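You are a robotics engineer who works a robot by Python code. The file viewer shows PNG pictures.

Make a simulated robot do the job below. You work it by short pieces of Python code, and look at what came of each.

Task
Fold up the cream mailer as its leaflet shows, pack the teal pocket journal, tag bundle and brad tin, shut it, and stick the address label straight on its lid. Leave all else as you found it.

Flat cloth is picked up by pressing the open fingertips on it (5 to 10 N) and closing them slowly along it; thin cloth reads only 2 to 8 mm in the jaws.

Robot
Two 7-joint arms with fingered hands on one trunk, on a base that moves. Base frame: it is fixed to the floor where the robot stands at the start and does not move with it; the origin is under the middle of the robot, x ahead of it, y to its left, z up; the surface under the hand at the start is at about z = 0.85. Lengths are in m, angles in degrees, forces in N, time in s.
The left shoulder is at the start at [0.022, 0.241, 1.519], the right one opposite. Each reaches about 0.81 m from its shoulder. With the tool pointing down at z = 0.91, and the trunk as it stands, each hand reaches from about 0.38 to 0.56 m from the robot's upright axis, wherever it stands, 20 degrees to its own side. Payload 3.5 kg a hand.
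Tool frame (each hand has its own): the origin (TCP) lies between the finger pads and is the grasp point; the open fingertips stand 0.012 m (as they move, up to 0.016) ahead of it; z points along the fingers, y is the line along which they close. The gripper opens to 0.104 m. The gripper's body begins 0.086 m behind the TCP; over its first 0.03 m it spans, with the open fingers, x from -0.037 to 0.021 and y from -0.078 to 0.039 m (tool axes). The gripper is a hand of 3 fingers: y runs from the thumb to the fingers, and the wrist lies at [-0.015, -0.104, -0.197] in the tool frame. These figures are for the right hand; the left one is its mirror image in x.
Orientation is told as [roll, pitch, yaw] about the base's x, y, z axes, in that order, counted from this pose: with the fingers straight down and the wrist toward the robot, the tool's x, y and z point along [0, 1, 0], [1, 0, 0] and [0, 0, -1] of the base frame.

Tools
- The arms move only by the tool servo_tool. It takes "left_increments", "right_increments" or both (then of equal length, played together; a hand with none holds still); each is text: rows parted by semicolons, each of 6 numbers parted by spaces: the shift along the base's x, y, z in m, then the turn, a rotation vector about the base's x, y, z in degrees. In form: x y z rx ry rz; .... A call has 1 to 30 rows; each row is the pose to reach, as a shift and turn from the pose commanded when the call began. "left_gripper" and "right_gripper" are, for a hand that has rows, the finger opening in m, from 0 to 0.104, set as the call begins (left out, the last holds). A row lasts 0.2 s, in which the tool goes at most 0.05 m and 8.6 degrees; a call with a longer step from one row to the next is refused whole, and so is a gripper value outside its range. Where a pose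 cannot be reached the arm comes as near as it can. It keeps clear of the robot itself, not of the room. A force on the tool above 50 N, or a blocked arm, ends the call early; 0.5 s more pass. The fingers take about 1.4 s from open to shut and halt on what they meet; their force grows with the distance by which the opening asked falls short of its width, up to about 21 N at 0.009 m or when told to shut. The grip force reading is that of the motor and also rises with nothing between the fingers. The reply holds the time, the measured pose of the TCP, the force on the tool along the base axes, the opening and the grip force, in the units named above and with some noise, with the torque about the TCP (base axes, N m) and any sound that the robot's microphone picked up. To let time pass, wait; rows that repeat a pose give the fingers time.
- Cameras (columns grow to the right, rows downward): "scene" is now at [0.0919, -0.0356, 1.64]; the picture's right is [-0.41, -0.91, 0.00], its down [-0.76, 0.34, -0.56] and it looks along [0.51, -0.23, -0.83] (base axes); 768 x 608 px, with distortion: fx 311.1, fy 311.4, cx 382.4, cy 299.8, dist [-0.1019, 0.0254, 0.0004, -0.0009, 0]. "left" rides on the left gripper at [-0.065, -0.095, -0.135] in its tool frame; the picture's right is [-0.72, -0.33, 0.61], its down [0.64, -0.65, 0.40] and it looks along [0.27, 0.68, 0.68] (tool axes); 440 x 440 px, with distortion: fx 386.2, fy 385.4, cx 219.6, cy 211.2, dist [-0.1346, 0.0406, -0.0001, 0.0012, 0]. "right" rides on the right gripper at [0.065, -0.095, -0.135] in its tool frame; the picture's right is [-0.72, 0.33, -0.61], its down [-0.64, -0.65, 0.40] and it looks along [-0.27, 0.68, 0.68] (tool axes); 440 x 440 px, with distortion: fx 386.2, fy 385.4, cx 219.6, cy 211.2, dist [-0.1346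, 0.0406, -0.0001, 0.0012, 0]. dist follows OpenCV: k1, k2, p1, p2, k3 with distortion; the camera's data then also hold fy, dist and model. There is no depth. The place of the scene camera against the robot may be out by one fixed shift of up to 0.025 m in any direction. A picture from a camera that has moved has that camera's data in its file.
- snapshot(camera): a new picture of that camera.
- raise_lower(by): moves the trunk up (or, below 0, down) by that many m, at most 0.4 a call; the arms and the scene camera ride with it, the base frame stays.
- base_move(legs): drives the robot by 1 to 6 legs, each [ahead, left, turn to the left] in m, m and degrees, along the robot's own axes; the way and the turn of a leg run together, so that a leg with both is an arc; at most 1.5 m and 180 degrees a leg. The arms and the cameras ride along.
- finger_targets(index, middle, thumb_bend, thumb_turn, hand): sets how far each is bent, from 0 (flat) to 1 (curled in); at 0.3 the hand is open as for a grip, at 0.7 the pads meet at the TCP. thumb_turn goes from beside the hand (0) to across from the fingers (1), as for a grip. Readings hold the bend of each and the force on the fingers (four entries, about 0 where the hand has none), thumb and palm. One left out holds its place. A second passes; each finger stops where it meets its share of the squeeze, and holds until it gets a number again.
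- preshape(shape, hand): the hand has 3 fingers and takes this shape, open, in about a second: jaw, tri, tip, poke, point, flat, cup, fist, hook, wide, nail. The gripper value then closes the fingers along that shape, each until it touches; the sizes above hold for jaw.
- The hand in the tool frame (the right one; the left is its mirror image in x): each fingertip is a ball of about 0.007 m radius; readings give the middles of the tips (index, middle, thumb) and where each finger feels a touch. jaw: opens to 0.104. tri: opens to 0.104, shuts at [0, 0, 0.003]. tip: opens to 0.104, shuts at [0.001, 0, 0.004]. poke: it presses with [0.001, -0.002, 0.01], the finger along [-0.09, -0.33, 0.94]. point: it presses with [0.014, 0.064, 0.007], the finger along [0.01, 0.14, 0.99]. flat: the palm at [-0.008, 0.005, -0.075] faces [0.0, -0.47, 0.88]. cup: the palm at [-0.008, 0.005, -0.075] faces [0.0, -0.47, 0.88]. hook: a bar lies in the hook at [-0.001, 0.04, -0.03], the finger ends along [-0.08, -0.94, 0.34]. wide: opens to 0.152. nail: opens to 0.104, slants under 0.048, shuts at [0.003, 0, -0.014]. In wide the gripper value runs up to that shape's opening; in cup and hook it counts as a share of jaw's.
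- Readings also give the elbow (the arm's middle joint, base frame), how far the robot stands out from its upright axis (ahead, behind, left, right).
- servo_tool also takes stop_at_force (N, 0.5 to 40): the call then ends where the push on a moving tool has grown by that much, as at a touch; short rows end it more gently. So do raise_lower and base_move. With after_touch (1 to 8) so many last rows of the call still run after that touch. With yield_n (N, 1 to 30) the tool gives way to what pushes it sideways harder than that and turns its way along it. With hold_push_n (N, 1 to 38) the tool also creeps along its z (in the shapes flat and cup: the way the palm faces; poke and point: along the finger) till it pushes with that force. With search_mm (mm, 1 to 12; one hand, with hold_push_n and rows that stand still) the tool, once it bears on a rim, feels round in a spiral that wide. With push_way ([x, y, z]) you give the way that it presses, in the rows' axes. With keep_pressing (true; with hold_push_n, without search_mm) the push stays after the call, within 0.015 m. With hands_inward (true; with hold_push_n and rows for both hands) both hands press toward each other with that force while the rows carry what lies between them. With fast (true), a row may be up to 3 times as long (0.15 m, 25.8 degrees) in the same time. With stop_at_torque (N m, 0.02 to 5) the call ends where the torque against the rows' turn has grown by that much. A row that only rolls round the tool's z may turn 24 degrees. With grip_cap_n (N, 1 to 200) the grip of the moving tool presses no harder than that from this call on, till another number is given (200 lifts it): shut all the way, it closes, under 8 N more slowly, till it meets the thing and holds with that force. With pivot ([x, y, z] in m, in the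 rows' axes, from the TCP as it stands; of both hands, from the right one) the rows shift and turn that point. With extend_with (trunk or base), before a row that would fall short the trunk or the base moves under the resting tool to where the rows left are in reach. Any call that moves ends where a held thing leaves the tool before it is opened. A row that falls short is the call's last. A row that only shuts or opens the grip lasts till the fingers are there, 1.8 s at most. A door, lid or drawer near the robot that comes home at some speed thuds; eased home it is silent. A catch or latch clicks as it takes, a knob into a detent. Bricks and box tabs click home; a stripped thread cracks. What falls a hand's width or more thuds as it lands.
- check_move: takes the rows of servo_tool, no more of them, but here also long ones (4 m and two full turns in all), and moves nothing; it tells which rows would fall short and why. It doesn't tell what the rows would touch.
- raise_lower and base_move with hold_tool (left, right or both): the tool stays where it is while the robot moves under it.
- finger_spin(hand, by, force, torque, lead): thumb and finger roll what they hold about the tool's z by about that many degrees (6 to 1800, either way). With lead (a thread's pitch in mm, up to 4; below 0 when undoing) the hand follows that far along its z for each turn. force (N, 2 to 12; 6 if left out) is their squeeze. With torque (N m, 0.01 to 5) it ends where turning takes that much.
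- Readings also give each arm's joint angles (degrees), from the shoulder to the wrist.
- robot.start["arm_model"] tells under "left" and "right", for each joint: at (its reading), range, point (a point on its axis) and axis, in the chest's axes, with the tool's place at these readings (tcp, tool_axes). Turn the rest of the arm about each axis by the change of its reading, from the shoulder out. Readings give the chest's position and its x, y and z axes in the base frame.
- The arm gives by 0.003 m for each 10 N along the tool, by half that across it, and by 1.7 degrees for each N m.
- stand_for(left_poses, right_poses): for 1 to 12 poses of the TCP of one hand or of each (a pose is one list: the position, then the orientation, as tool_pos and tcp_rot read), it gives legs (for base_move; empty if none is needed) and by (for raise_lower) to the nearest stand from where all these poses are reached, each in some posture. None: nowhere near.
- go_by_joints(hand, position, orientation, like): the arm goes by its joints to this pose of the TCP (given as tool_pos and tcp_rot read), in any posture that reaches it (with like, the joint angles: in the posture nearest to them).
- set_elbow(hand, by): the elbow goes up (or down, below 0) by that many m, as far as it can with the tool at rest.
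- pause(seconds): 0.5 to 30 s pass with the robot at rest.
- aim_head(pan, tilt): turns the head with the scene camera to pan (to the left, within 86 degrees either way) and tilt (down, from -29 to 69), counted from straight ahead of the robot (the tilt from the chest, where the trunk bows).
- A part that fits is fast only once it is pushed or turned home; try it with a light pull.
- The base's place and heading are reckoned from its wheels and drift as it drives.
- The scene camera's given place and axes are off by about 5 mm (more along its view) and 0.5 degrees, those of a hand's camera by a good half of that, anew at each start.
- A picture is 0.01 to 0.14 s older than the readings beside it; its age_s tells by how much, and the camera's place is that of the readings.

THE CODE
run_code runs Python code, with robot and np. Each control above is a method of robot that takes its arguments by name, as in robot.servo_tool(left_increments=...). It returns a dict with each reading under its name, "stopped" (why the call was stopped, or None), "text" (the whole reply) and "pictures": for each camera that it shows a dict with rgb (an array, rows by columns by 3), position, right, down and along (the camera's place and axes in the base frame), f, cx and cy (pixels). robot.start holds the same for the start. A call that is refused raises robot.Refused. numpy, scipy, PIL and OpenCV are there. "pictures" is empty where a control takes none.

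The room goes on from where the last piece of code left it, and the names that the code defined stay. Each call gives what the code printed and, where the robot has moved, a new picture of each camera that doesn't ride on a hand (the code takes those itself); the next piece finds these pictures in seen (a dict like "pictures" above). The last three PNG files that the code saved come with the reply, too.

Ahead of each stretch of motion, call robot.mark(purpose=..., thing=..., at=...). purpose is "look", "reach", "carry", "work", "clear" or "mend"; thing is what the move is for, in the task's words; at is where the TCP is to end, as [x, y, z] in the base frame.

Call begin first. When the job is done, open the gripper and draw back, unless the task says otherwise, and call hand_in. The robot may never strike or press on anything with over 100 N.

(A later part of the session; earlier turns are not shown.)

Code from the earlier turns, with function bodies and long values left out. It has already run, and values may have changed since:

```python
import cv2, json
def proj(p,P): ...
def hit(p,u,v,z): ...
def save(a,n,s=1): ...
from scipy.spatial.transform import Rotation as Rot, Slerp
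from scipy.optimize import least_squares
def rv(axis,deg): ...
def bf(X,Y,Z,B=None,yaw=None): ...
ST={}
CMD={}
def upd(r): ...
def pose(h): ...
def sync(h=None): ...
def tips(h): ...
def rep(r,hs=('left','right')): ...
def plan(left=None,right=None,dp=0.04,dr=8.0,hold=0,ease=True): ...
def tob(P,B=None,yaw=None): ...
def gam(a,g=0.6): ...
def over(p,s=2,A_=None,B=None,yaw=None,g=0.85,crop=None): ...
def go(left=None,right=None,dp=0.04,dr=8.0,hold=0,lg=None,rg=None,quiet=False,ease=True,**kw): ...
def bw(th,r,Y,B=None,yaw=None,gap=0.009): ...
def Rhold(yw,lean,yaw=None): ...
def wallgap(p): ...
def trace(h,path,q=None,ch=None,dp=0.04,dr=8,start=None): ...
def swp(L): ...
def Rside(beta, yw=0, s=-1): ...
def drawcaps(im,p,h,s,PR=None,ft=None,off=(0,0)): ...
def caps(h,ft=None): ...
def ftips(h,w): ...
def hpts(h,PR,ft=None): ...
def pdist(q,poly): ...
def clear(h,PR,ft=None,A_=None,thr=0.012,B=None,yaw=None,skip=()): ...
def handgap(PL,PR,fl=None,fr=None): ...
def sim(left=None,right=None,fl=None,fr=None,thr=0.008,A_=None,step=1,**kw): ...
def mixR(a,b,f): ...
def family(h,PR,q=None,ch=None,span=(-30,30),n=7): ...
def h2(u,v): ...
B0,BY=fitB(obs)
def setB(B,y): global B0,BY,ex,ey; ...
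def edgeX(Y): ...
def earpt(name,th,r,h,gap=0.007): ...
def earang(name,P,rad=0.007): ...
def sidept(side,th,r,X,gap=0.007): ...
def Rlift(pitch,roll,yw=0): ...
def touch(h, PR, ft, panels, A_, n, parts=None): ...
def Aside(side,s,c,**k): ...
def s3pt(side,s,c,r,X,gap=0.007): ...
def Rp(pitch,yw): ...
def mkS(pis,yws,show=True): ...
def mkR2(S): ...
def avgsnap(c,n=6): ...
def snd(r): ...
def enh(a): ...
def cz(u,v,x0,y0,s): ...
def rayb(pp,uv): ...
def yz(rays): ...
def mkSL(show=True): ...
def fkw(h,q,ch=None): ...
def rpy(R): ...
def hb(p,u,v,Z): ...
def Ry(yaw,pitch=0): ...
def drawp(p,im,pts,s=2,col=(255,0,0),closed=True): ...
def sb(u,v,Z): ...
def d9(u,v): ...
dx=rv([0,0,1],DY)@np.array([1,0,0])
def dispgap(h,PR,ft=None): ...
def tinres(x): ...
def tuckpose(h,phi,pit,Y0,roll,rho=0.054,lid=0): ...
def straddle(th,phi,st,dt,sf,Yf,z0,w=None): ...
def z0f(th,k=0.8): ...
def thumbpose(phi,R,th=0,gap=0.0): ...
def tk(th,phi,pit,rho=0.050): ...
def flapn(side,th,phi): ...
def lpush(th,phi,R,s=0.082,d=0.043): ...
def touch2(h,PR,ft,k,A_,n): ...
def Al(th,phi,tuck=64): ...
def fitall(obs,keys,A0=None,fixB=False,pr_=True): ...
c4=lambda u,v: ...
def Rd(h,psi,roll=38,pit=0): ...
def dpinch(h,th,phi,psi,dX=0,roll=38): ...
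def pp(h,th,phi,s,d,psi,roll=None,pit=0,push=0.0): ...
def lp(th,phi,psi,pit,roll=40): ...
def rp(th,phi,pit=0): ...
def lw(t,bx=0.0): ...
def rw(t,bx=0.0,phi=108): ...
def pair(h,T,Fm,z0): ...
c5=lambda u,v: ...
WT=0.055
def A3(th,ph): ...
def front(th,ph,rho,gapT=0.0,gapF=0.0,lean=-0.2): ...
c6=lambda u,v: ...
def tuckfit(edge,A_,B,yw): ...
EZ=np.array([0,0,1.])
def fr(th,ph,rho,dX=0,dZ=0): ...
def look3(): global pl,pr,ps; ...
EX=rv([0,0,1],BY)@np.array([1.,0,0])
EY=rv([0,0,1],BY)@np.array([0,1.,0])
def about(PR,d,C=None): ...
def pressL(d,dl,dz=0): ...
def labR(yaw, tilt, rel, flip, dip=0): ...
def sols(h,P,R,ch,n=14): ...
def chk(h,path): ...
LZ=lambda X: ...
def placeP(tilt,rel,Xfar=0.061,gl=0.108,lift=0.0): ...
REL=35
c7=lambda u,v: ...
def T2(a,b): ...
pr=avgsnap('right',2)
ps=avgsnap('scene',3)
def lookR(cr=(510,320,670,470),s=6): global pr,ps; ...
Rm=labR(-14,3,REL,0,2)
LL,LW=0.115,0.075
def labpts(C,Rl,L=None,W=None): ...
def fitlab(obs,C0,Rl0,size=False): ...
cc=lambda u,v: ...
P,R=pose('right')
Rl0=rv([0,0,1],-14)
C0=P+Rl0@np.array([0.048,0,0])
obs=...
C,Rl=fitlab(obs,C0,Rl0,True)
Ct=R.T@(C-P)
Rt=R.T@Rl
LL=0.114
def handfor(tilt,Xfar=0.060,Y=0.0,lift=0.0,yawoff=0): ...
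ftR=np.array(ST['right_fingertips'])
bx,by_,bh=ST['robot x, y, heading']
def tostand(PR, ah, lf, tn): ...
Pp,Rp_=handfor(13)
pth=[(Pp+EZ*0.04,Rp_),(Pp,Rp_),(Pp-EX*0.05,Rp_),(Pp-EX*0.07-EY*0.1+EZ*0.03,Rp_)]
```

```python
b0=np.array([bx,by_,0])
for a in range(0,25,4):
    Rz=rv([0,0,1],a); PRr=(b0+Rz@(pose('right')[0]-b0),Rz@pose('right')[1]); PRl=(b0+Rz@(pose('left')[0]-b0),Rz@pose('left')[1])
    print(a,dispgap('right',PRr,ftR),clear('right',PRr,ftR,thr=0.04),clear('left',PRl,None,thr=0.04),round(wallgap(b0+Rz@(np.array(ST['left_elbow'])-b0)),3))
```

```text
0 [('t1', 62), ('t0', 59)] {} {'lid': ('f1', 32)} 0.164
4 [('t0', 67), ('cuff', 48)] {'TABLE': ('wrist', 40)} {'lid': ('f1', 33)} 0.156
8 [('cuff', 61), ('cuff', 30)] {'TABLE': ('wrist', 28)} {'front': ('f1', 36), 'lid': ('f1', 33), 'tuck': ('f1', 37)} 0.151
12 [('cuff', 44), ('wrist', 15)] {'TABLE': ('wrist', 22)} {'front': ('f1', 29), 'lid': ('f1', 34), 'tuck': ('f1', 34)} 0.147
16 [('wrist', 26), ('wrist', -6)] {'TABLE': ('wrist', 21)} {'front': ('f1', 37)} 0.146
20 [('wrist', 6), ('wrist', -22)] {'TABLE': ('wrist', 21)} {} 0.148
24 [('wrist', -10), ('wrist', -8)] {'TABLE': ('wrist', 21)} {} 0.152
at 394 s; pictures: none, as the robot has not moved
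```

```python
ftLo=ftips('left',WT)
def pinL(X,Y,Z,rel=-20,pitch=-14):
    R_=Rp(pitch,rel); return (bf(X,Y,Z)-R_@np.array(ftLo[2]),R_)
PIN=pinL(0.050,0.0,LZ(0.06)+0.0095+0.002)
print(tob(PIN[0]).round(3),np.round(rpy(PIN[1]),1),clear('left',PIN,ftLo,thr=0.02),handgap(PIN,handfor(13),ftLo,ftR))
HOV=pinL(0.03,0.085,0.135); RH=handfor(13,lift=0.05)
print(handgap(HOV,RH,ftLo,ftR))
leg=(0,0,22)
RH0=tostand(RH,*leg); print(RH0[0])
pR=[(np.array([0.52,-0.28,1.02]),mixR(CMD['right'][1],RH0[1],0.45)),RH0]
D=plan(left=[HOV],right=pR,dp=0.03)
for PLl,PRr in zip(D['left'],D['right']): print(dispgap('right',PRr,ftR),clear('right',PRr,ftR,thr=0.04),clear('left',PLl,None,thr=0.03),handgap(PLl,PRr,None,ftR))
chk('right',pR); chk('left',[HOV,tostand(HOV,0,0,11),tostand(HOV,*leg),tostand(PIN,*leg)])
for a in range(0,23,4):
    Rz=rv([0,0,1],a); PRr=(b0+Rz@(RH0[0]-b0),Rz@RH0[1]); print(a,dispgap('right',PRr,ftR),clear('right',PRr,ftR,thr=0.04),handgap(HOV,PRr,ftLo,ftR))
```

```text
[ 0.083 -0.012  0.082] [  0.   14.  -48.2] {'lid': ('t2', 4)} ('t2', 'f1', 68)
('t1', 'f0', 91)
[ 0.61324845 -0.16239748  1.00148879]
[('t1', 65), ('t0', 62)] {} {} ('f0', 'f0', 358)
[('t1', 76), ('cuff', 71)] {} {} ('f0', 'f0', 345)
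[('t0', 95), ('cuff', 79)] {} {} ('cam', 'f0', 324)
[('cuff', 116), ('cuff', 98)] {} {} ('cam', 'f0', 302)
[('cuff', 132), ('wrist', 118)] {} {} ('cam', 'f0', 281)
[('cuff', 150), ('wrist', 137)] {} {} ('cam', 'p0', 263)
[('wrist', 171), ('wrist', 162)] {} {} ('cam', 'p0', 243)
[('wrist', 195), ('wrist', 192)] {} {} ('cam', 'p0', 225)
[('wrist', 223), ('wrist', 225)] {'front': ('cam', 38), 'eFR': ('cam', 39), 'sR': ('cam', 35), 's2R': ('cam', 38)} {} ('cam', 'p0', 207)
[('wrist', 244), ('wrist', 249)] {'front': ('cam', 26), 'lid': ('cam', 34), 'tuck': ('cam', 35), 'eFR': ('cam', 27), 'sR': ('cam', 24), 's2R': ('cam', 28), 's3R': ('cam', 28)} {} ('cam', 'p0', 195)
[('wrist', 252), ('wrist', 257)] {'front': ('cam', 25), 'lid': ('cam', 32), 'tuck': ('cam', 32), 'eFR': ('cam', 26), 'sR': ('cam', 25), 's2R': ('cam', 27), 's3R': ('cam', 27), 'dR': ('cam', 39)} {} ('cam', 'p0', 191)
every row is in reach
right fingertips at the last pose, as now bent (base frame): [[0.621, -0.157, 1.005], [0.614, -0.175, 1.003], [0.617, -0.162, 0.996]]
left hand would fall short: row 3, 4 (row 3: the arm is stretched; short by 0.02 m and 2.0 degrees; the last pose is in reach with the trunk moved by -0.2 m; with extend_with the robot looks for a place from which the rows are in reach)
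left fingertips at the last pose, as now bent (base frame): [[0.69, -0.297, 0.919], [0.706, -0.292, 0.918], [0.672, -0.232, 0.937]]
0 [('wrist', 252), ('wrist', 257)] {'front': ('cam', 25), 'lid': ('cam', 32), 'tuck': ('cam', 32), 'eFR': ('cam', 26), 'sR': ('cam', 25), 's2R': ('cam', 27), 's3R': ('cam', 27), 'dR': ('cam', 39)} ('cam', 'p0', 191)
4 [('wrist', 267), ('wrist', 273)] {'front': ('cam', 37), 'sR': ('cuff', 38), 's2R': ('cuff', 40)} ('cam', 'p0', 166)
8 [('wrist', 284), ('wrist', 290)] {'front': ('cuff', 36), 'eFR': ('cuff', 37), 'sR': ('cuff', 33), 's2R': ('cuff', 35), 's3R': ('cuff', 38)} ('cam', 'p0', 143)
12 [('wrist', 300), ('wrist', 307)] {'front': ('cuff', 38), 'eFR': ('cuff', 39), 'sR': ('cuff', 35), 's2R': ('cuff', 39), 's3R': ('cuff', 39)} ('cam', 'p0', 123)
16 [('wrist', 317), ('wrist', 324)] {} ('cam', 'p0', 107)
20 [('wrist', 334), ('wrist', 341)] {} ('t1', 'f0', 94)
at 394 s; pictures: scene
```

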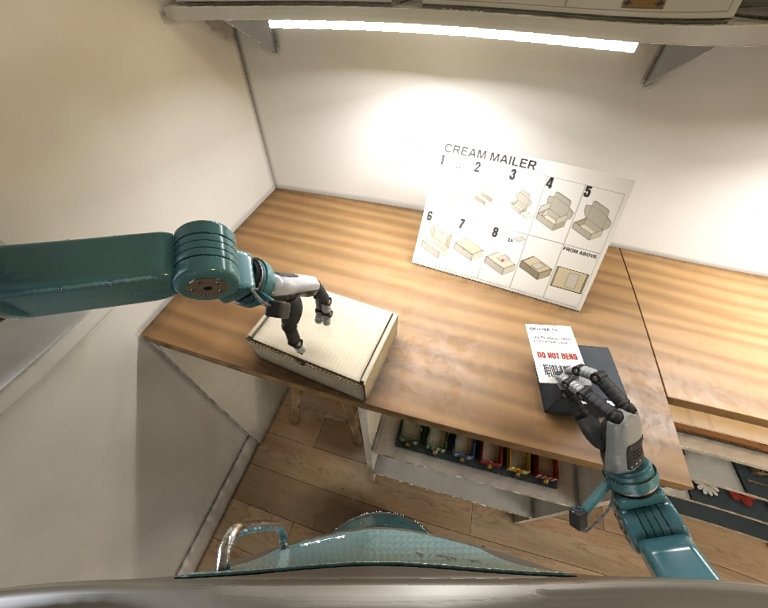

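```python
def pinL(X,Y,Z,rel=-15,pitch=14):
    R_=Rp(pitch,rel); return (bf(X,Y,Z)-R_@np.array(ftLo[2]),R_)
PIN=pinL(0.050,0.0,LZ(0.06)+0.0095+0.002)
print(tob(PIN[0]).round(3),np.round(rpy(PIN[1]),1),clear('left',PIN,ftLo,thr=0.02),handgap(PIN,handfor(13),ftLo,ftR))
HOV=pinL(0.035,0.085,0.125); RH=handfor(13,lift=0.07)
print(handgap(HOV,RH,ftLo,ftR))
RH0=tostand(RH,*leg)
pR=[(np.array([0.53,-0.28,1.025]),mixR(CMD['right'][1],RH0[1],0.45)),RH0]
D=plan(left=[HOV],right=pR,dp=0.03)
for PLl,PRr in zip(D['left'],D['right']): print(clear('right',PRr,ftR,thr=0.04),clear('left',PLl,None,thr=0.03),handgap(PLl,PRr,None,ftR))
chk('right',pR); chk('left',[HOV,tostand(HOV,0,0,11),tostand(HOV,*leg),tostand(PIN,*leg)])
trace('left',[HOV])
for a in range(0,23,4):
    Rz=rv([0,0,1],a); PRr=(b0+Rz@(RH0[0]-b0),Rz@RH0[1]); print(a,clear('right',PRr,ftR,thr=0.04),handgap(HOV,PRr,ftLo,ftR))
def labgap(PL,ft,PRr):
    C_=PRr[0]+PRr[1]@Ct; Rl_=PRr[1]@Rt; N,Q,Rr=hpts('left',PL,ft); q=(Q-C_)@Rl_
    d=np.linalg.norm(np.maximum(0,np.abs(q)-np.array([LL/2,LW/2,0.0003])),axis=1)-Rr; i=d.argmin(); return N[i],round(d[i]*1000)
print(labgap(HOV,ftLo,RH),labgap(HOV,ftLo,handfor(13,lift=0.03)),labgap(PIN,ftLo,handfor(13)))
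```

```text
[ 0.082 -0.009  0.099] [  0.  -14.  -43.2] {'lid': ('t2', 4)} ('cam', 'p1', 48)
('cam', 'p0', 47)
{} {} ('f0', 'f0', 359)
{} {} ('f0', 'f0', 346)
{} {} ('f0', 'f0', 328)
{} {} ('p0', 'f0', 309)
{} {} ('p0', 'f0', 290)
{} {} ('p0', 'f0', 271)
{} {} ('cam', 'p0', 252)
{} {} ('cam', 'cam', 227)
{} {} ('cam', 'cam', 200)
{'front': ('cam', 35), 'eFR': ('cam', 37), 'sR': ('cam', 33), 's2R': ('cam', 36), 's3R': ('cam', 36)} {} ('cam', 'cam', 182)
{'front': ('cam', 34), 'eFR': ('cam', 37), 'sR': ('cam', 34), 's2R': ('cam', 36), 's3R': ('cam', 36)} {} ('cam', 'cam', 176)
every row is in reach
right fingertips at the last pose, as now bent (base frame): [[0.621, -0.157, 1.025], [0.614, -0.175, 1.023], [0.617, -0.162, 1.016]]
every row is in reach
left fingertips at the last pose, as now bent (base frame): [[0.695, -0.296, 0.952], [0.711, -0.289, 0.952], [0.672, -0.231, 0.937]]
0 [ 80.  46. -97.  93.  58. -25.  27.] err 0.000 0 elb [0.47 0.34 1.24] wr [0.65 0.14 1.15] wall 0.163 0.285
0 {'front': ('cam', 34), 'eFR': ('cam', 37), 'sR': ('cam', 34), 's2R': ('cam', 36), 's3R': ('cam', 36)} ('cam', 'cam', 176)
4 {} ('cam', 'p0', 165)
8 {} ('cam', 'p0', 138)
12 {} ('cam', 'p0', 110)
16 {} ('cam', 'p0', 82)
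20 {} ('cam', 'p0', 58)
('f0', 39) ('t2', 41) ('t2', 0)
at 394 s; pictures: scene
```

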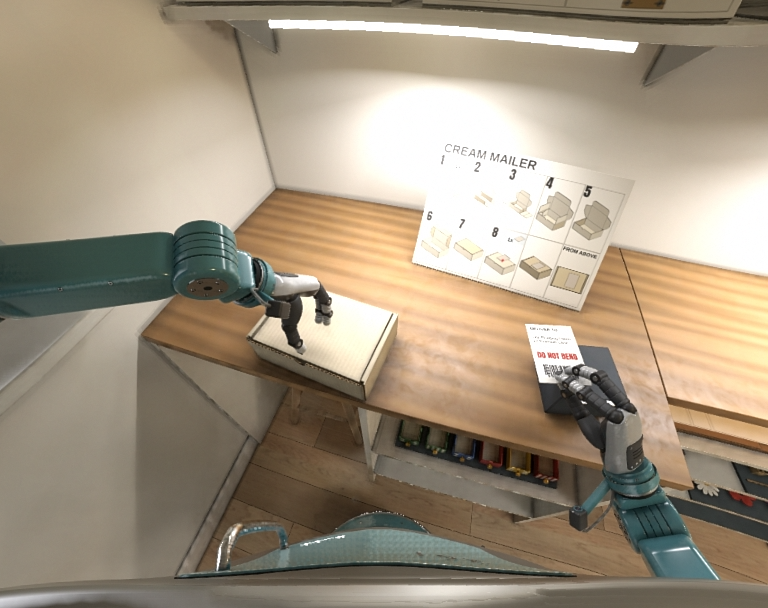

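```python
HOV=pinL(0.035,0.10,0.125)
robot.mark(purpose='carry',thing='address label',at=list(RH[0]))
r=go(left=[HOV],right=pR,dp=0.028)
assert np.linalg.norm(pose('right')[0]-RH0[0])<0.006
r=upd(robot.base_move(legs=[[0,0,22]],hold_tool='left')); rep(r); sync(); print(ST['robot x, y, heading'],ST['chest position'])
ps=avgsnap('scene',6); pl=avgsnap('left',2); pr=avgsnap('right',2)
save(over(ps,4,crop=(300,220,560,460)),'a.png')
save(np.hstack([over(pl,2),over(pr,2)]),'b.png')
```

```text
right_touch [[0.007, -0.0015, 0.0046], [-0.0119, -0.0027, 0.0031], [0.0011, -0.0028, 0.003]]
t 398.4 left [0.758, 0.0423, 0.9859] [0.0, -13.2, -42.7] F [0.5, 0.2, 0.5] T [0.02, 0.02, 0.0] w 0.0555 ff [0.1, 0.1, 0.1, 0.0, 0.0, 0.0]
     q [79.9, 46.6, -96.8, 90.9, 63.7, -24.3, 20.4] elb [0.4752, 0.3453, 1.235] wall 0.16
t 398.4 right [0.6152, -0.1621, 1.0232] [48.7, -77.0, -65.2] F [-0.3, -1.4, 0.3] T [-0.01, 0.0, 0.0] w 0.0001 ff [14.6, 6.9, 0.0, 0.0, 21.6, 0.0]
     q [11.0, 4.7, -59.2, 86.0, 69.2, 79.4, -68.3] elb [0.2456, -0.3192, 0.9969] 
   right_touch [[0.006, -0.0017, 0.0046], [-0.0086, -0.0009, 0.0017], [0.0001, -0.0016, 0.0036]]
t 402.1 left [0.7583, 0.0425, 0.9857] [0.2, -13.4, -42.7] F [-0.8, -0.7, -0.3] T [0.0, 0.02, -0.03] w 0.0555 ff [0.1, 0.1, 0.1, 0.0, 0.1, 0.1]
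     q [78.2, 9.3, -91.3, 57.3, 95.1, -29.4, -20.9] elb [0.4123, 0.2746, 1.214] wall 0.25
t 402.1 right [0.6169, 0.0102, 1.0237] [48.5, -76.9, -42.8] F [0.1, -0.1, 0.0] T [-0.01, -0.03, -0.02] w 0.0001 ff [13.8, 6.8, 0.1, 0.0, 20.6, 0.1]
     q [10.9, 4.8, -59.2, 86.3, 69.2, 79.2, -68.4] elb [0.3324, -0.2749, 0.9966] 
[0.1665, -0.0707, 17.0] [0.1931, -0.0645, 1.2967]
at 402 s; pictures: scene, a.png, b.png
```

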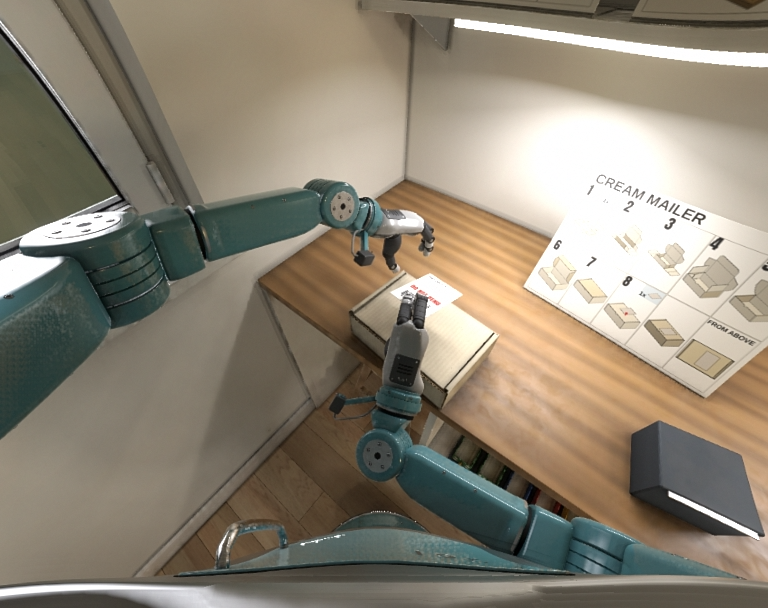

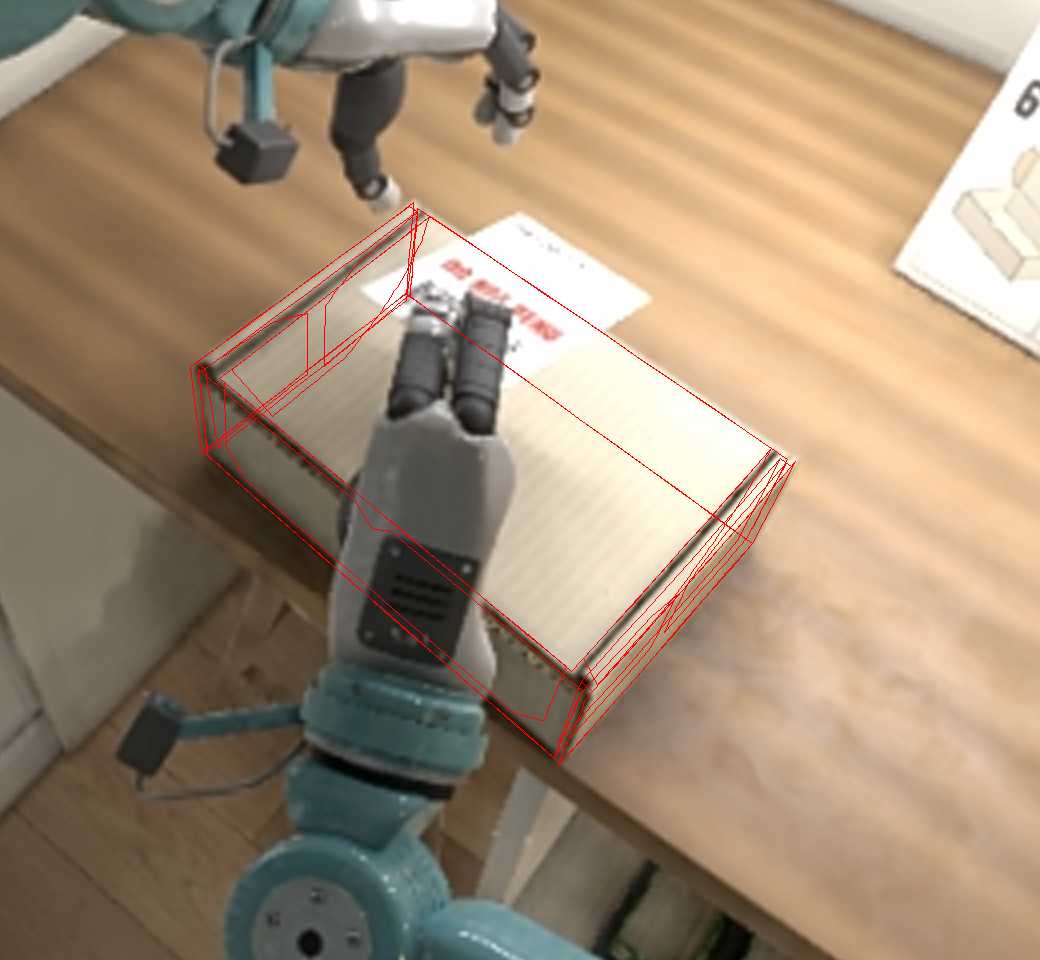

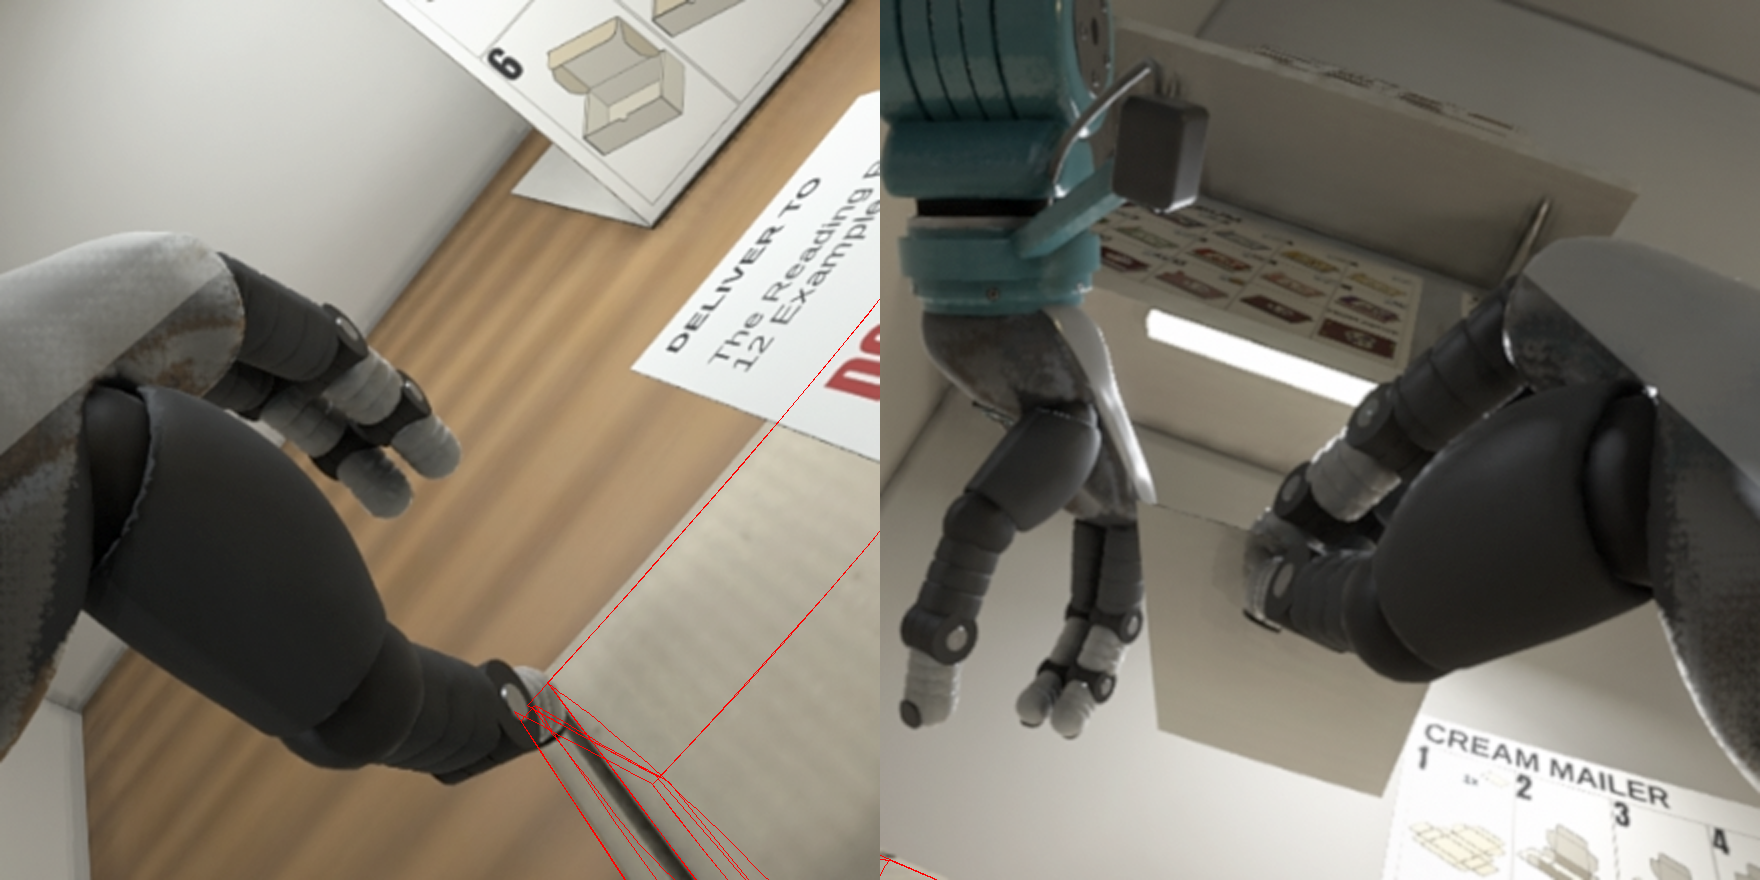

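```python
save(cv2.resize(gam(ps['rgb'][255:420,340:510],1.3),None,fx=7,fy=7,interpolation=cv2.INTER_CUBIC),'a.png')
save(np.hstack([cv2.resize(pl['rgb'],None,fx=2,fy=2,interpolation=cv2.INTER_CUBIC),cv2.resize(gam(pr['rgb'],0.8),None,fx=2,fy=2,interpolation=cv2.INTER_CUBIC)]),'b.png')
save(cv2.resize(gam(ps['rgb'][325:400,660:750],1.3),None,fx=10,fy=10,interpolation=cv2.INTER_CUBIC),'c.png')
```

```text
at 402 s; pictures: a.png, b.png, c.png
```

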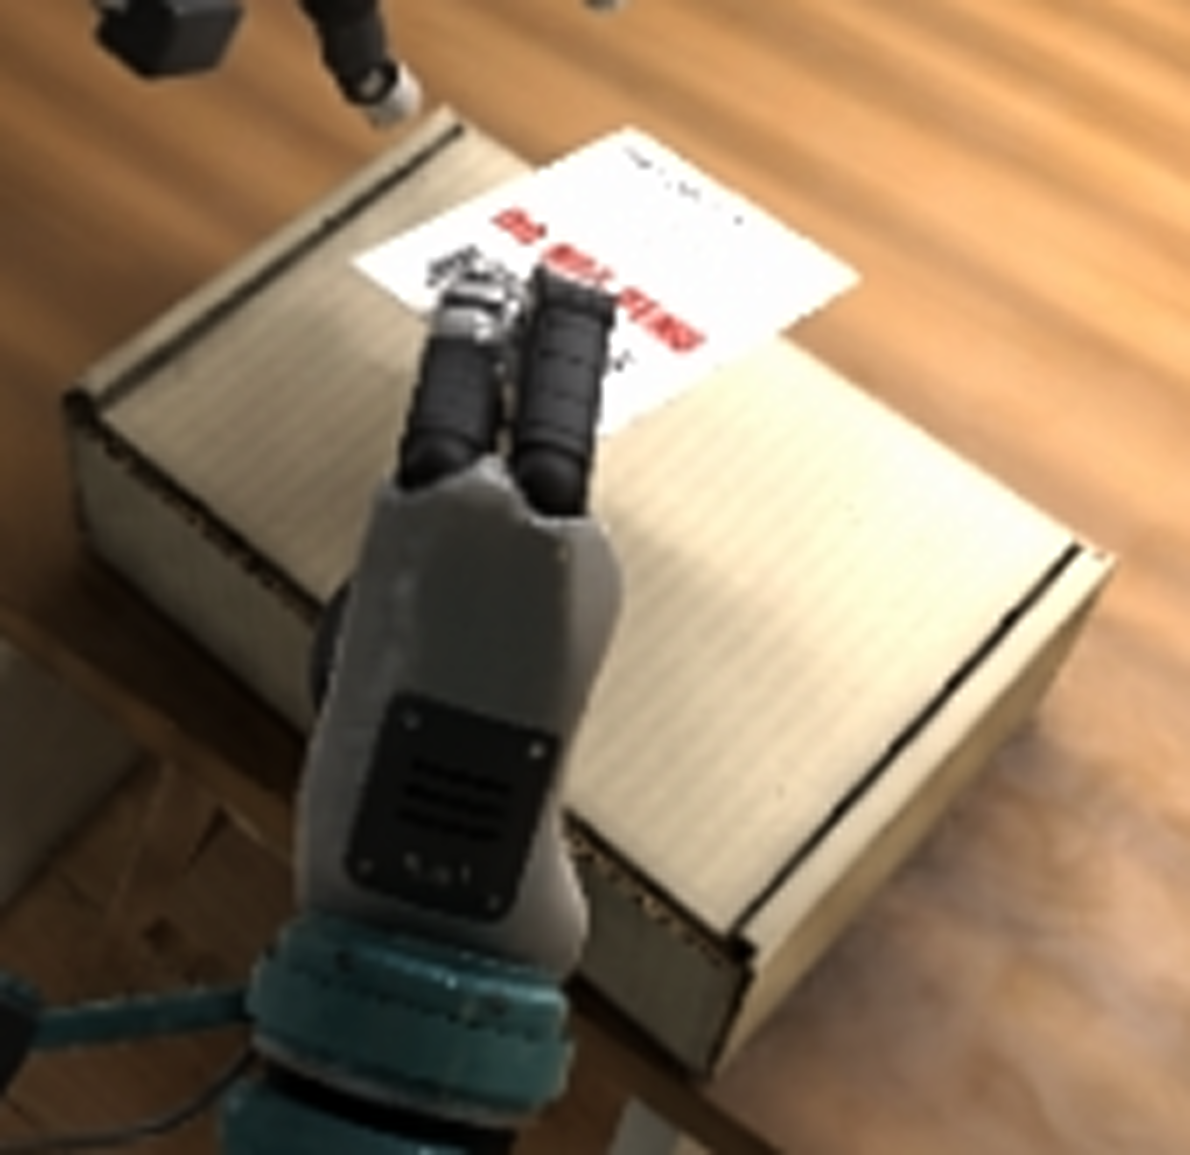

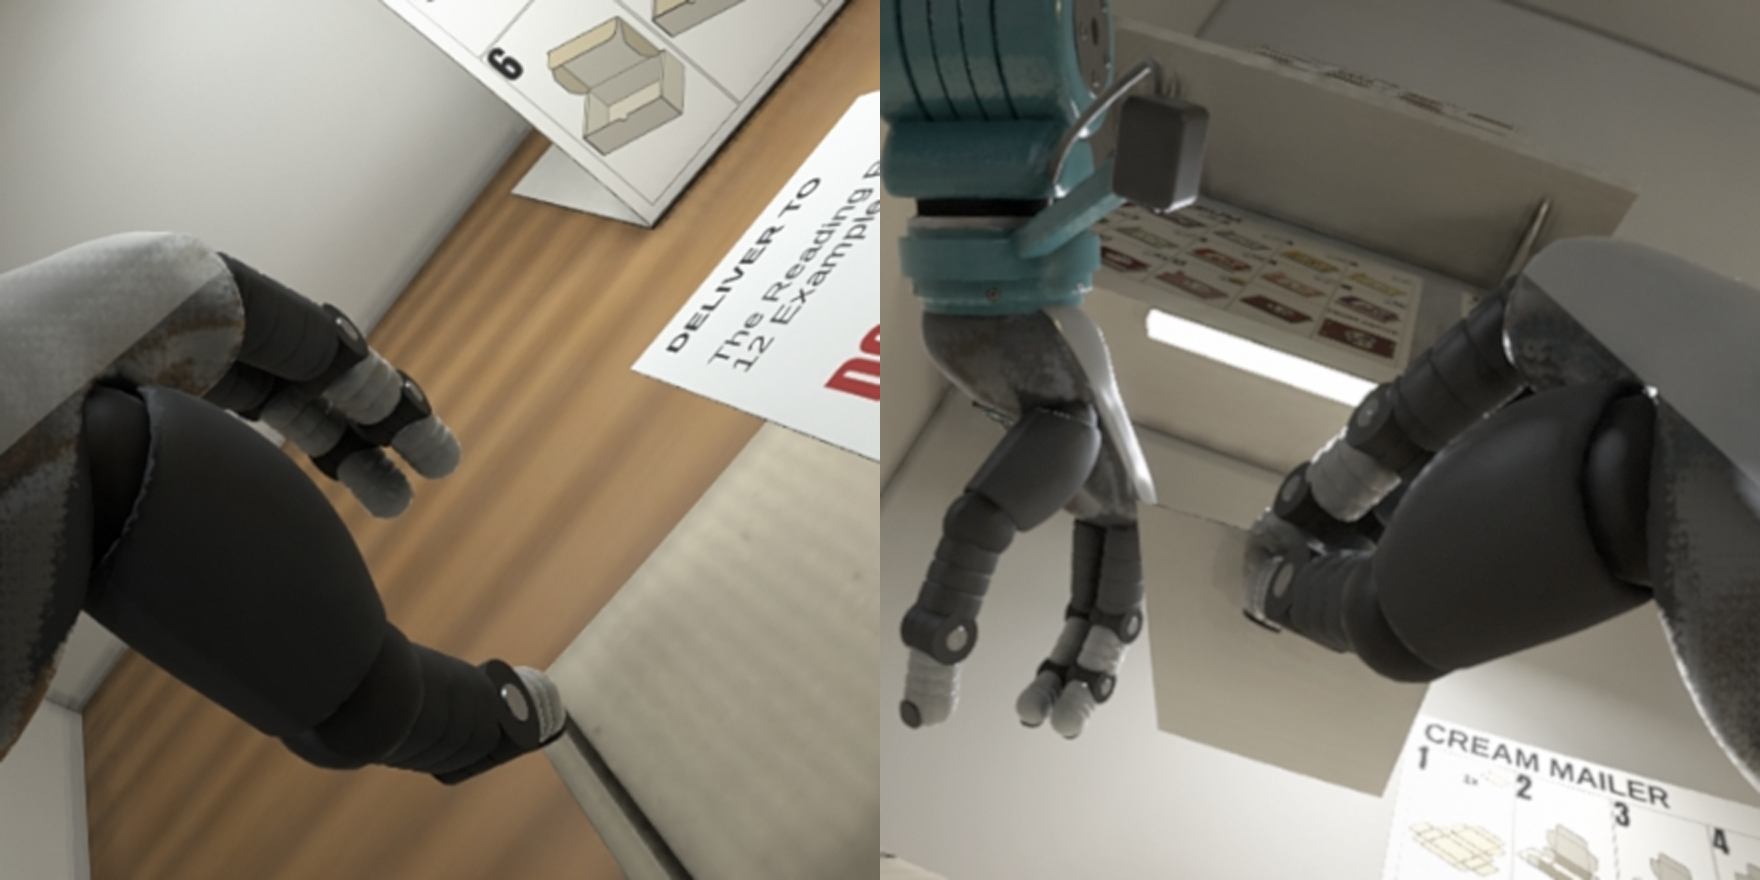

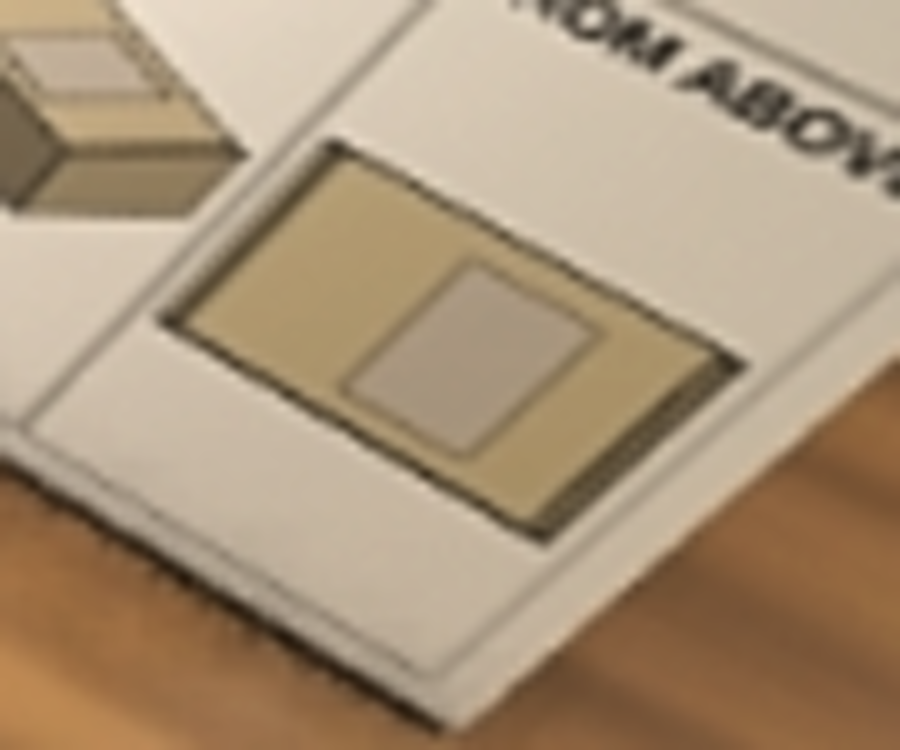

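```python
Hm=cv2.getPerspectiveTransform(np.float32([(335,140),(748,365),(545,545),(160,320)]),np.float32([(0.082,0.123),(0.082,-0.123),(-0.082,-0.123),(-0.082,0.123)]))
print(cv2.perspectiveTransform(np.float32([[(477,258),(603,332),(467,462),(342,388),(352,152),(715,350),(512,528),(186,332)]]),Hm).round(3))
p8=avgsnap('scene',12)
Hi=cv2.getPerspectiveTransform(np.float32([cz(*p,660,325,10) for p in [(335,140),(748,365),(545,545),(160,320)]]),np.float32([(100,100),(838,100),(838,592),(100,592)]))
save(cv2.warpPerspective(p8['rgb'],Hi,(940,700),flags=cv2.INTER_CUBIC),'a.png')
cc=lambda u,v: cz(u,v,340,255,7)
obs=[(ps,('sL',0.081,0.1965,-0.0015),cc(445,106)),(ps,('sR',0.081,-0.1965,-0.0015),cc(1118,556)),(ps,('base',-0.0815,-0.1225,0),cc(712,1078)),(ps,('sL',-0.082,0.1965,-0.0015),cc(62,398)),
(ps,('lid',0.309,0.109,0),cc(104,412)),(ps,('lid',0.309,-0.109,0),cc(730,930)),(ps,('lid',0.154,0.109,0),cc(466,128)),(ps,('lid',0.154,-0.109,0),cc(1072,545)),(ps,('base',-0.0815,0.1225,0),cc(82,545))]
B,yw,A_=fitall(obs,[])
for uv in [(765,420),(552,666),(660,543)]: print('back edge',tob(hit(pl,*h2(*uv),0.851+0.0765),B,yw).round(4))
for uv in [(572,712),(715,878)]: print('lid left edge',tob(hit(pl,*h2(*uv),0.851+0.0755),B,yw).round(4))
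P,R=pose('right')
obs=[(ps,0,cc(631,126)),(ps,1,cc(862,277)),(ps,3,cc(351,261)),(pr,3,h2(880+260,502)),(pr,0,h2(1158,730)),(pr,1,h2(1381,797)),(pl,0,h2(631,369))]
C,Rl=fitlab(obs,P+R@Ct,R@Rt)
print(tob(C,B,yw),Rot.from_matrix(rv([0,0,1],-yw)@Rl).as_euler('xyz',degrees=True)); print(tob(labpts(C,Rl),B,yw).round(4))
```

```text
[[[ 0.059  0.019]
  [ 0.057 -0.058]
  [-0.06  -0.06 ]
  [-0.059  0.019]
  [ 0.08   0.111]
  [ 0.08  -0.106]
  [-0.083 -0.104]
  [-0.08   0.107]]]
fit [ 6.54800e-01 -8.40000e-03 -2.77777e+01] shift [ 0.0018 -0.0004  0.    ] res [-0.9 -0.4  1.2  0.9 -0.5  2.2 -1.5 -1.1  0.7  0.3  0.1 -1.1  1.2  0.
  0.6 -2.1 -0.9  0.4]
back edge [0.0812 0.0129 0.0765]
back edge [0.0809 0.1045 0.0765]
back edge [0.0812 0.0582 0.0765]
lid left edge [0.0656 0.1082 0.0755]
lid left edge [0.0079 0.1052 0.0755]
res [ 1.5  0.7  1.2 -0.2  1.9  0.7 -0.6 -0.4 -0.3 -0.6 -1.4 -0.1  0.7 -0.4] size 0.114 0.075
[ 0.00260577 -0.00142913  0.15903589] [-1.10232124 15.8568886  -0.7564276 ]
[[ 0.0577  0.0353  0.1428]
 [ 0.0571 -0.0396  0.1442]
 [-0.0525 -0.0382  0.1753]
 [-0.0519  0.0368  0.1739]]
at 402 s; pictures: a.png
```

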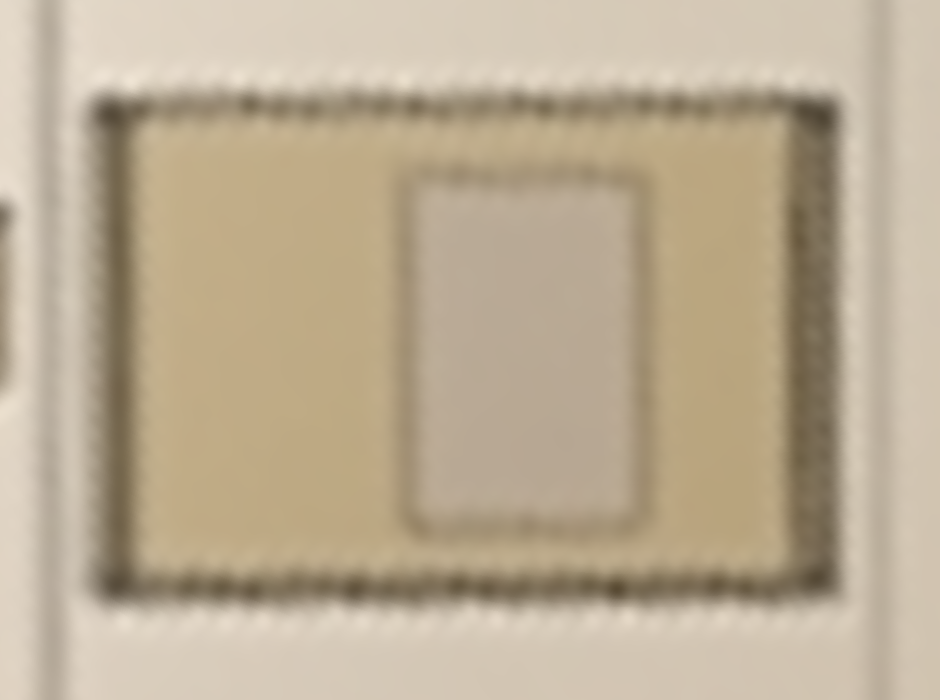

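```python
save(cv2.resize(gam(p8['rgb'][270:400,595:750],1.5),None,fx=8,fy=8,interpolation=cv2.INTER_CUBIC),'a.png')
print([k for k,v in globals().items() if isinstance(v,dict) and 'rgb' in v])
import os; print(os.listdir('.'))
```

```text
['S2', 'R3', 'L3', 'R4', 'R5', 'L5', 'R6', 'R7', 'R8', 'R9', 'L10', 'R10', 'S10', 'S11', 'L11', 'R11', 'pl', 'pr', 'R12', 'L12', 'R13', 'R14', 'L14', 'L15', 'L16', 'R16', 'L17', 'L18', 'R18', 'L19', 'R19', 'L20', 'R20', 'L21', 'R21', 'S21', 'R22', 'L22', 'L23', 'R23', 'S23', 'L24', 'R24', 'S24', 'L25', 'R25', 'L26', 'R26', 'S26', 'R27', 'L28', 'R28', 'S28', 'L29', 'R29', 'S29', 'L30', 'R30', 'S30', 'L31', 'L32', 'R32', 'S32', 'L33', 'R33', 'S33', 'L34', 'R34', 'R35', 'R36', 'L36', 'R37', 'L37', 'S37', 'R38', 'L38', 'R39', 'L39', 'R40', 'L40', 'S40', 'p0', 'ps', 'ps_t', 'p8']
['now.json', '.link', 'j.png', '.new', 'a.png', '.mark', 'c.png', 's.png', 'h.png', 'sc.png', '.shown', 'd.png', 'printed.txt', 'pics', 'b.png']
at 402 s; pictures: a.png
```

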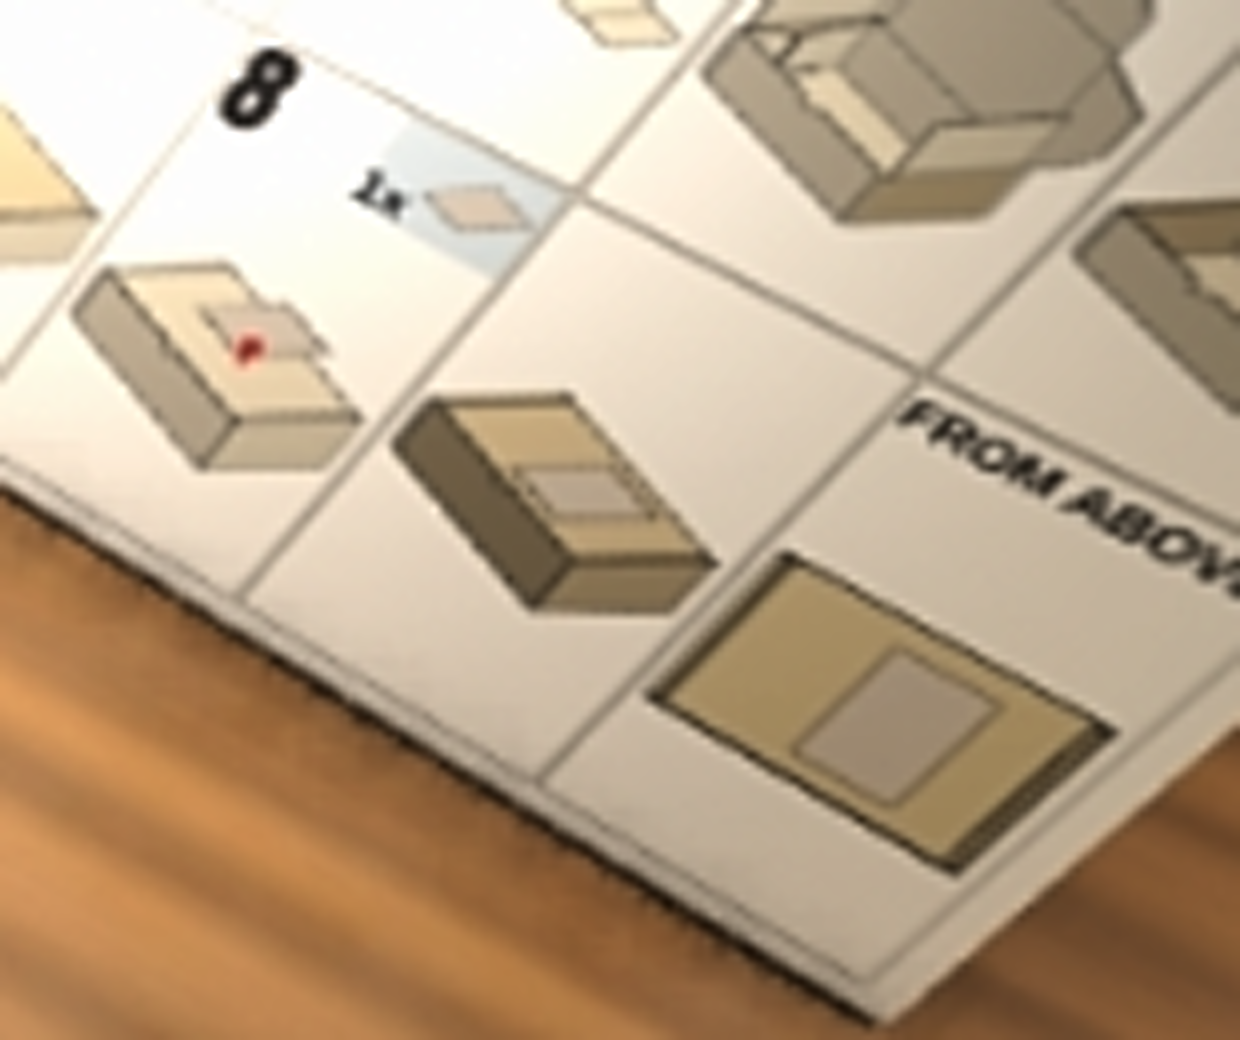

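```python
setB(B,yw); EX=rv([0,0,1],BY)@np.array([1.,0,0]); EY=rv([0,0,1],BY)@np.array([0,1.,0])
Ct=R.T@(C-P); Rt=R.T@Rl; ftR=np.array(ST['right_fingertips'])
YL=-0.021
PLc=handfor(14,Xfar=0.058,Y=YL,lift=-0.0005)
print(tob(PLc[0]).round(4),clear('right',PLc,ftR,thr=0.025))
PIN=pinL(0.048,YL,LZ(0.058)+0.0095+0.0025); PIN0=(PIN[0]+EZ*0.016,PIN[1])
pRr=[handfor(14,Xfar=0.058,Y=YL,lift=0.02),PLc]
pLl=[pinL(0.040,0.075,0.128),pinL(0.046,0.02,0.125),PIN0]
D=plan(left=pLl,right=pRr,dp=0.015)
for a,b in zip(D['left'],D['right']): print(tob(a[0]).round(3),tob(b[0]).round(3),labgap(a,ftLo,b),handgap(a,b,ftLo,ftR),clear('right',b,ftR,thr=0.012))
chk('left',pLl+[PIN]); chk('right',pRr+[(PLc[0]-EX*0.05+EZ*0.005,PLc[1])])
```

```text
[-0.0425 -0.0214  0.1019] {'front': ('t0', 3), 'lid': ('t1', 6), 'tuck': ('t1', 9)}
[0.068 0.09  0.135] [-0.042 -0.002  0.171] ('f0', 51) ('cam', 'p0', 58) {}
[0.07  0.08  0.137] [-0.042 -0.004  0.166] ('f0', 48) ('cam', 'p0', 56) {}
[0.072 0.066 0.14 ] [-0.042 -0.007  0.158] ('t2', 38) ('cam', 'p0', 55) {}
[0.074 0.052 0.139] [-0.042 -0.01   0.15 ] ('t2', 26) ('cam', 'p0', 54) {}
[0.076 0.037 0.138] [-0.042 -0.014  0.142] ('t2', 15) ('cam', 'p0', 55) {}
[0.077 0.022 0.138] [-0.042 -0.017  0.134] ('t2', 10) ('cam', 'p0', 59) {}
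[0.079 0.008 0.135] [-0.043 -0.02   0.126] ('t2', 12) ('cam', 'p0', 62) {}
[ 0.079 -0.005  0.129] [-0.043 -0.021  0.118] ('t2', 13) ('cam', 'p0', 62) {}
[ 0.08  -0.018  0.122] [-0.043 -0.021  0.11 ] ('t2', 15) ('cam', 'p0', 64) {'front': ('t0', 11)}
[ 0.08  -0.027  0.117] [-0.043 -0.021  0.104] ('t2', 16) ('t1', 'f1', 64) {'front': ('t0', 5), 'lid': ('t1', 8), 'tuck': ('t1', 10)}
[ 0.08  -0.03   0.116] [-0.043 -0.021  0.102] ('t2', 17) ('t1', 'f1', 64) {'front': ('t0', 3), 'lid': ('t1', 6), 'tuck': ('t1', 9)}
every row is in reach
left fingertips at the last pose, as now bent (base frame): [[0.732, -0.101, 0.955], [0.744, -0.089, 0.955], [0.686, -0.05, 0.939]]
every row is in reach
right fingertips at the last pose, as now bent (base frame): [[0.566, 0.023, 0.96], [0.566, 0.007, 0.959], [0.564, 0.019, 0.951]]
at 402 s; pictures: scene
```

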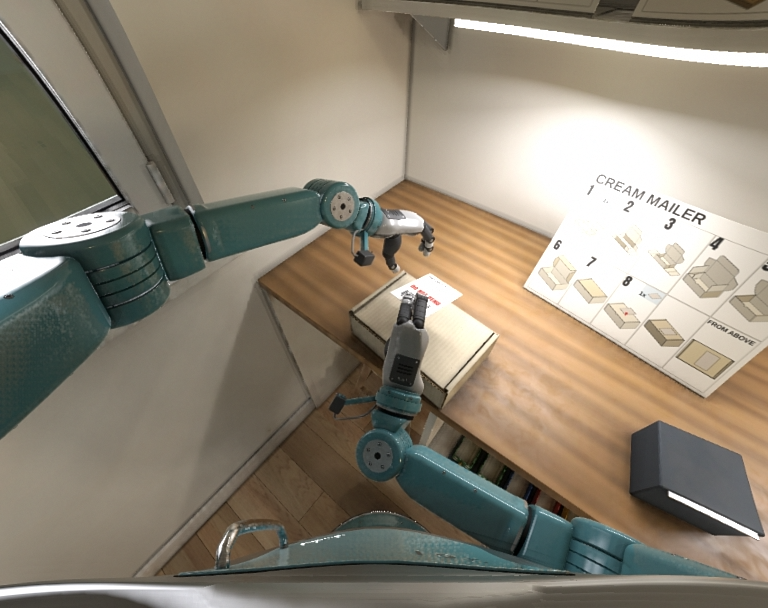

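```python
PL4=handfor(16,Xfar=0.058,Y=YL,lift=0.005)
PIN0=(PIN[0]+EZ*0.02,PIN[1])
pRr=[handfor(16,Xfar=0.058,Y=YL,lift=0.022),PL4]
pLl=[pinL(0.040,0.075,0.132),pinL(0.046,0.025,0.132),PIN0]
D=plan(left=pLl,right=pRr,dp=0.016); print(min(labgap(a,ftLo,b)[1] for a,b in zip(D['left'],D['right'])),clear('right',PL4,ftR,thr=0.02))
robot.mark(purpose='carry',thing='address label',at=list(PL4[0]))
r=go(left=pLl,right=pRr,dp=0.016)
def lookL():
    global ps,pl,pr
    ps=avgsnap('scene',5); pl=avgsnap('left',2); pr=avgsnap('right',2)
    save(cv2.resize(gam(ps['rgb'][255:420,340:510],1.3),None,fx=7,fy=7,interpolation=cv2.INTER_CUBIC),'a.png')
    save(np.hstack([cv2.resize(pl['rgb'],None,fx=2,fy=2,interpolation=cv2.INTER_CUBIC),cv2.resize(gam(pr['rgb'],0.8),None,fx=2,fy=2,interpolation=cv2.INTER_CUBIC)]),'b.png')
lookL()
```

```text
13 {'front': ('t0', 14), 'lid': ('t1', 15), 'tuck': ('t1', 18)}
   right_touch [[0.0072, -0.0012, 0.0042], [-0.0102, -0.0008, 0.0029], [0.0011, -0.0018, 0.0025]]
t 404.7 left [0.7107, -0.0722, 0.9702] [0.0, -14.0, -42.7] F [-0.9, 0.2, 0.2] T [0.05, -0.01, -0.04] w 0.0555 ff [0.0, 0.0, 0.0, 0.0, 0.0, 0.1]
     q [78.6, 1.3, -99.7, 67.8, 62.1, -25.7, 21.8] elb [0.4263, 0.235, 1.2129] wall 0.28
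t 404.7 right [0.6075, -0.0073, 0.9631] [53.1, -76.4, -47.0] F [-0.5, 0.5, 0.2] T [-0.06, 0.03, 0.01] w 0.0001 ff [13.9, 7.4, 0.1, 0.1, 21.2, 0.0]
     q [9.7, 4.4, -59.9, 73.2, 66.1, 85.4, -55.1] elb [0.3226, -0.2764, 0.9972]
at 405 s; pictures: scene, a.png, b.png
```

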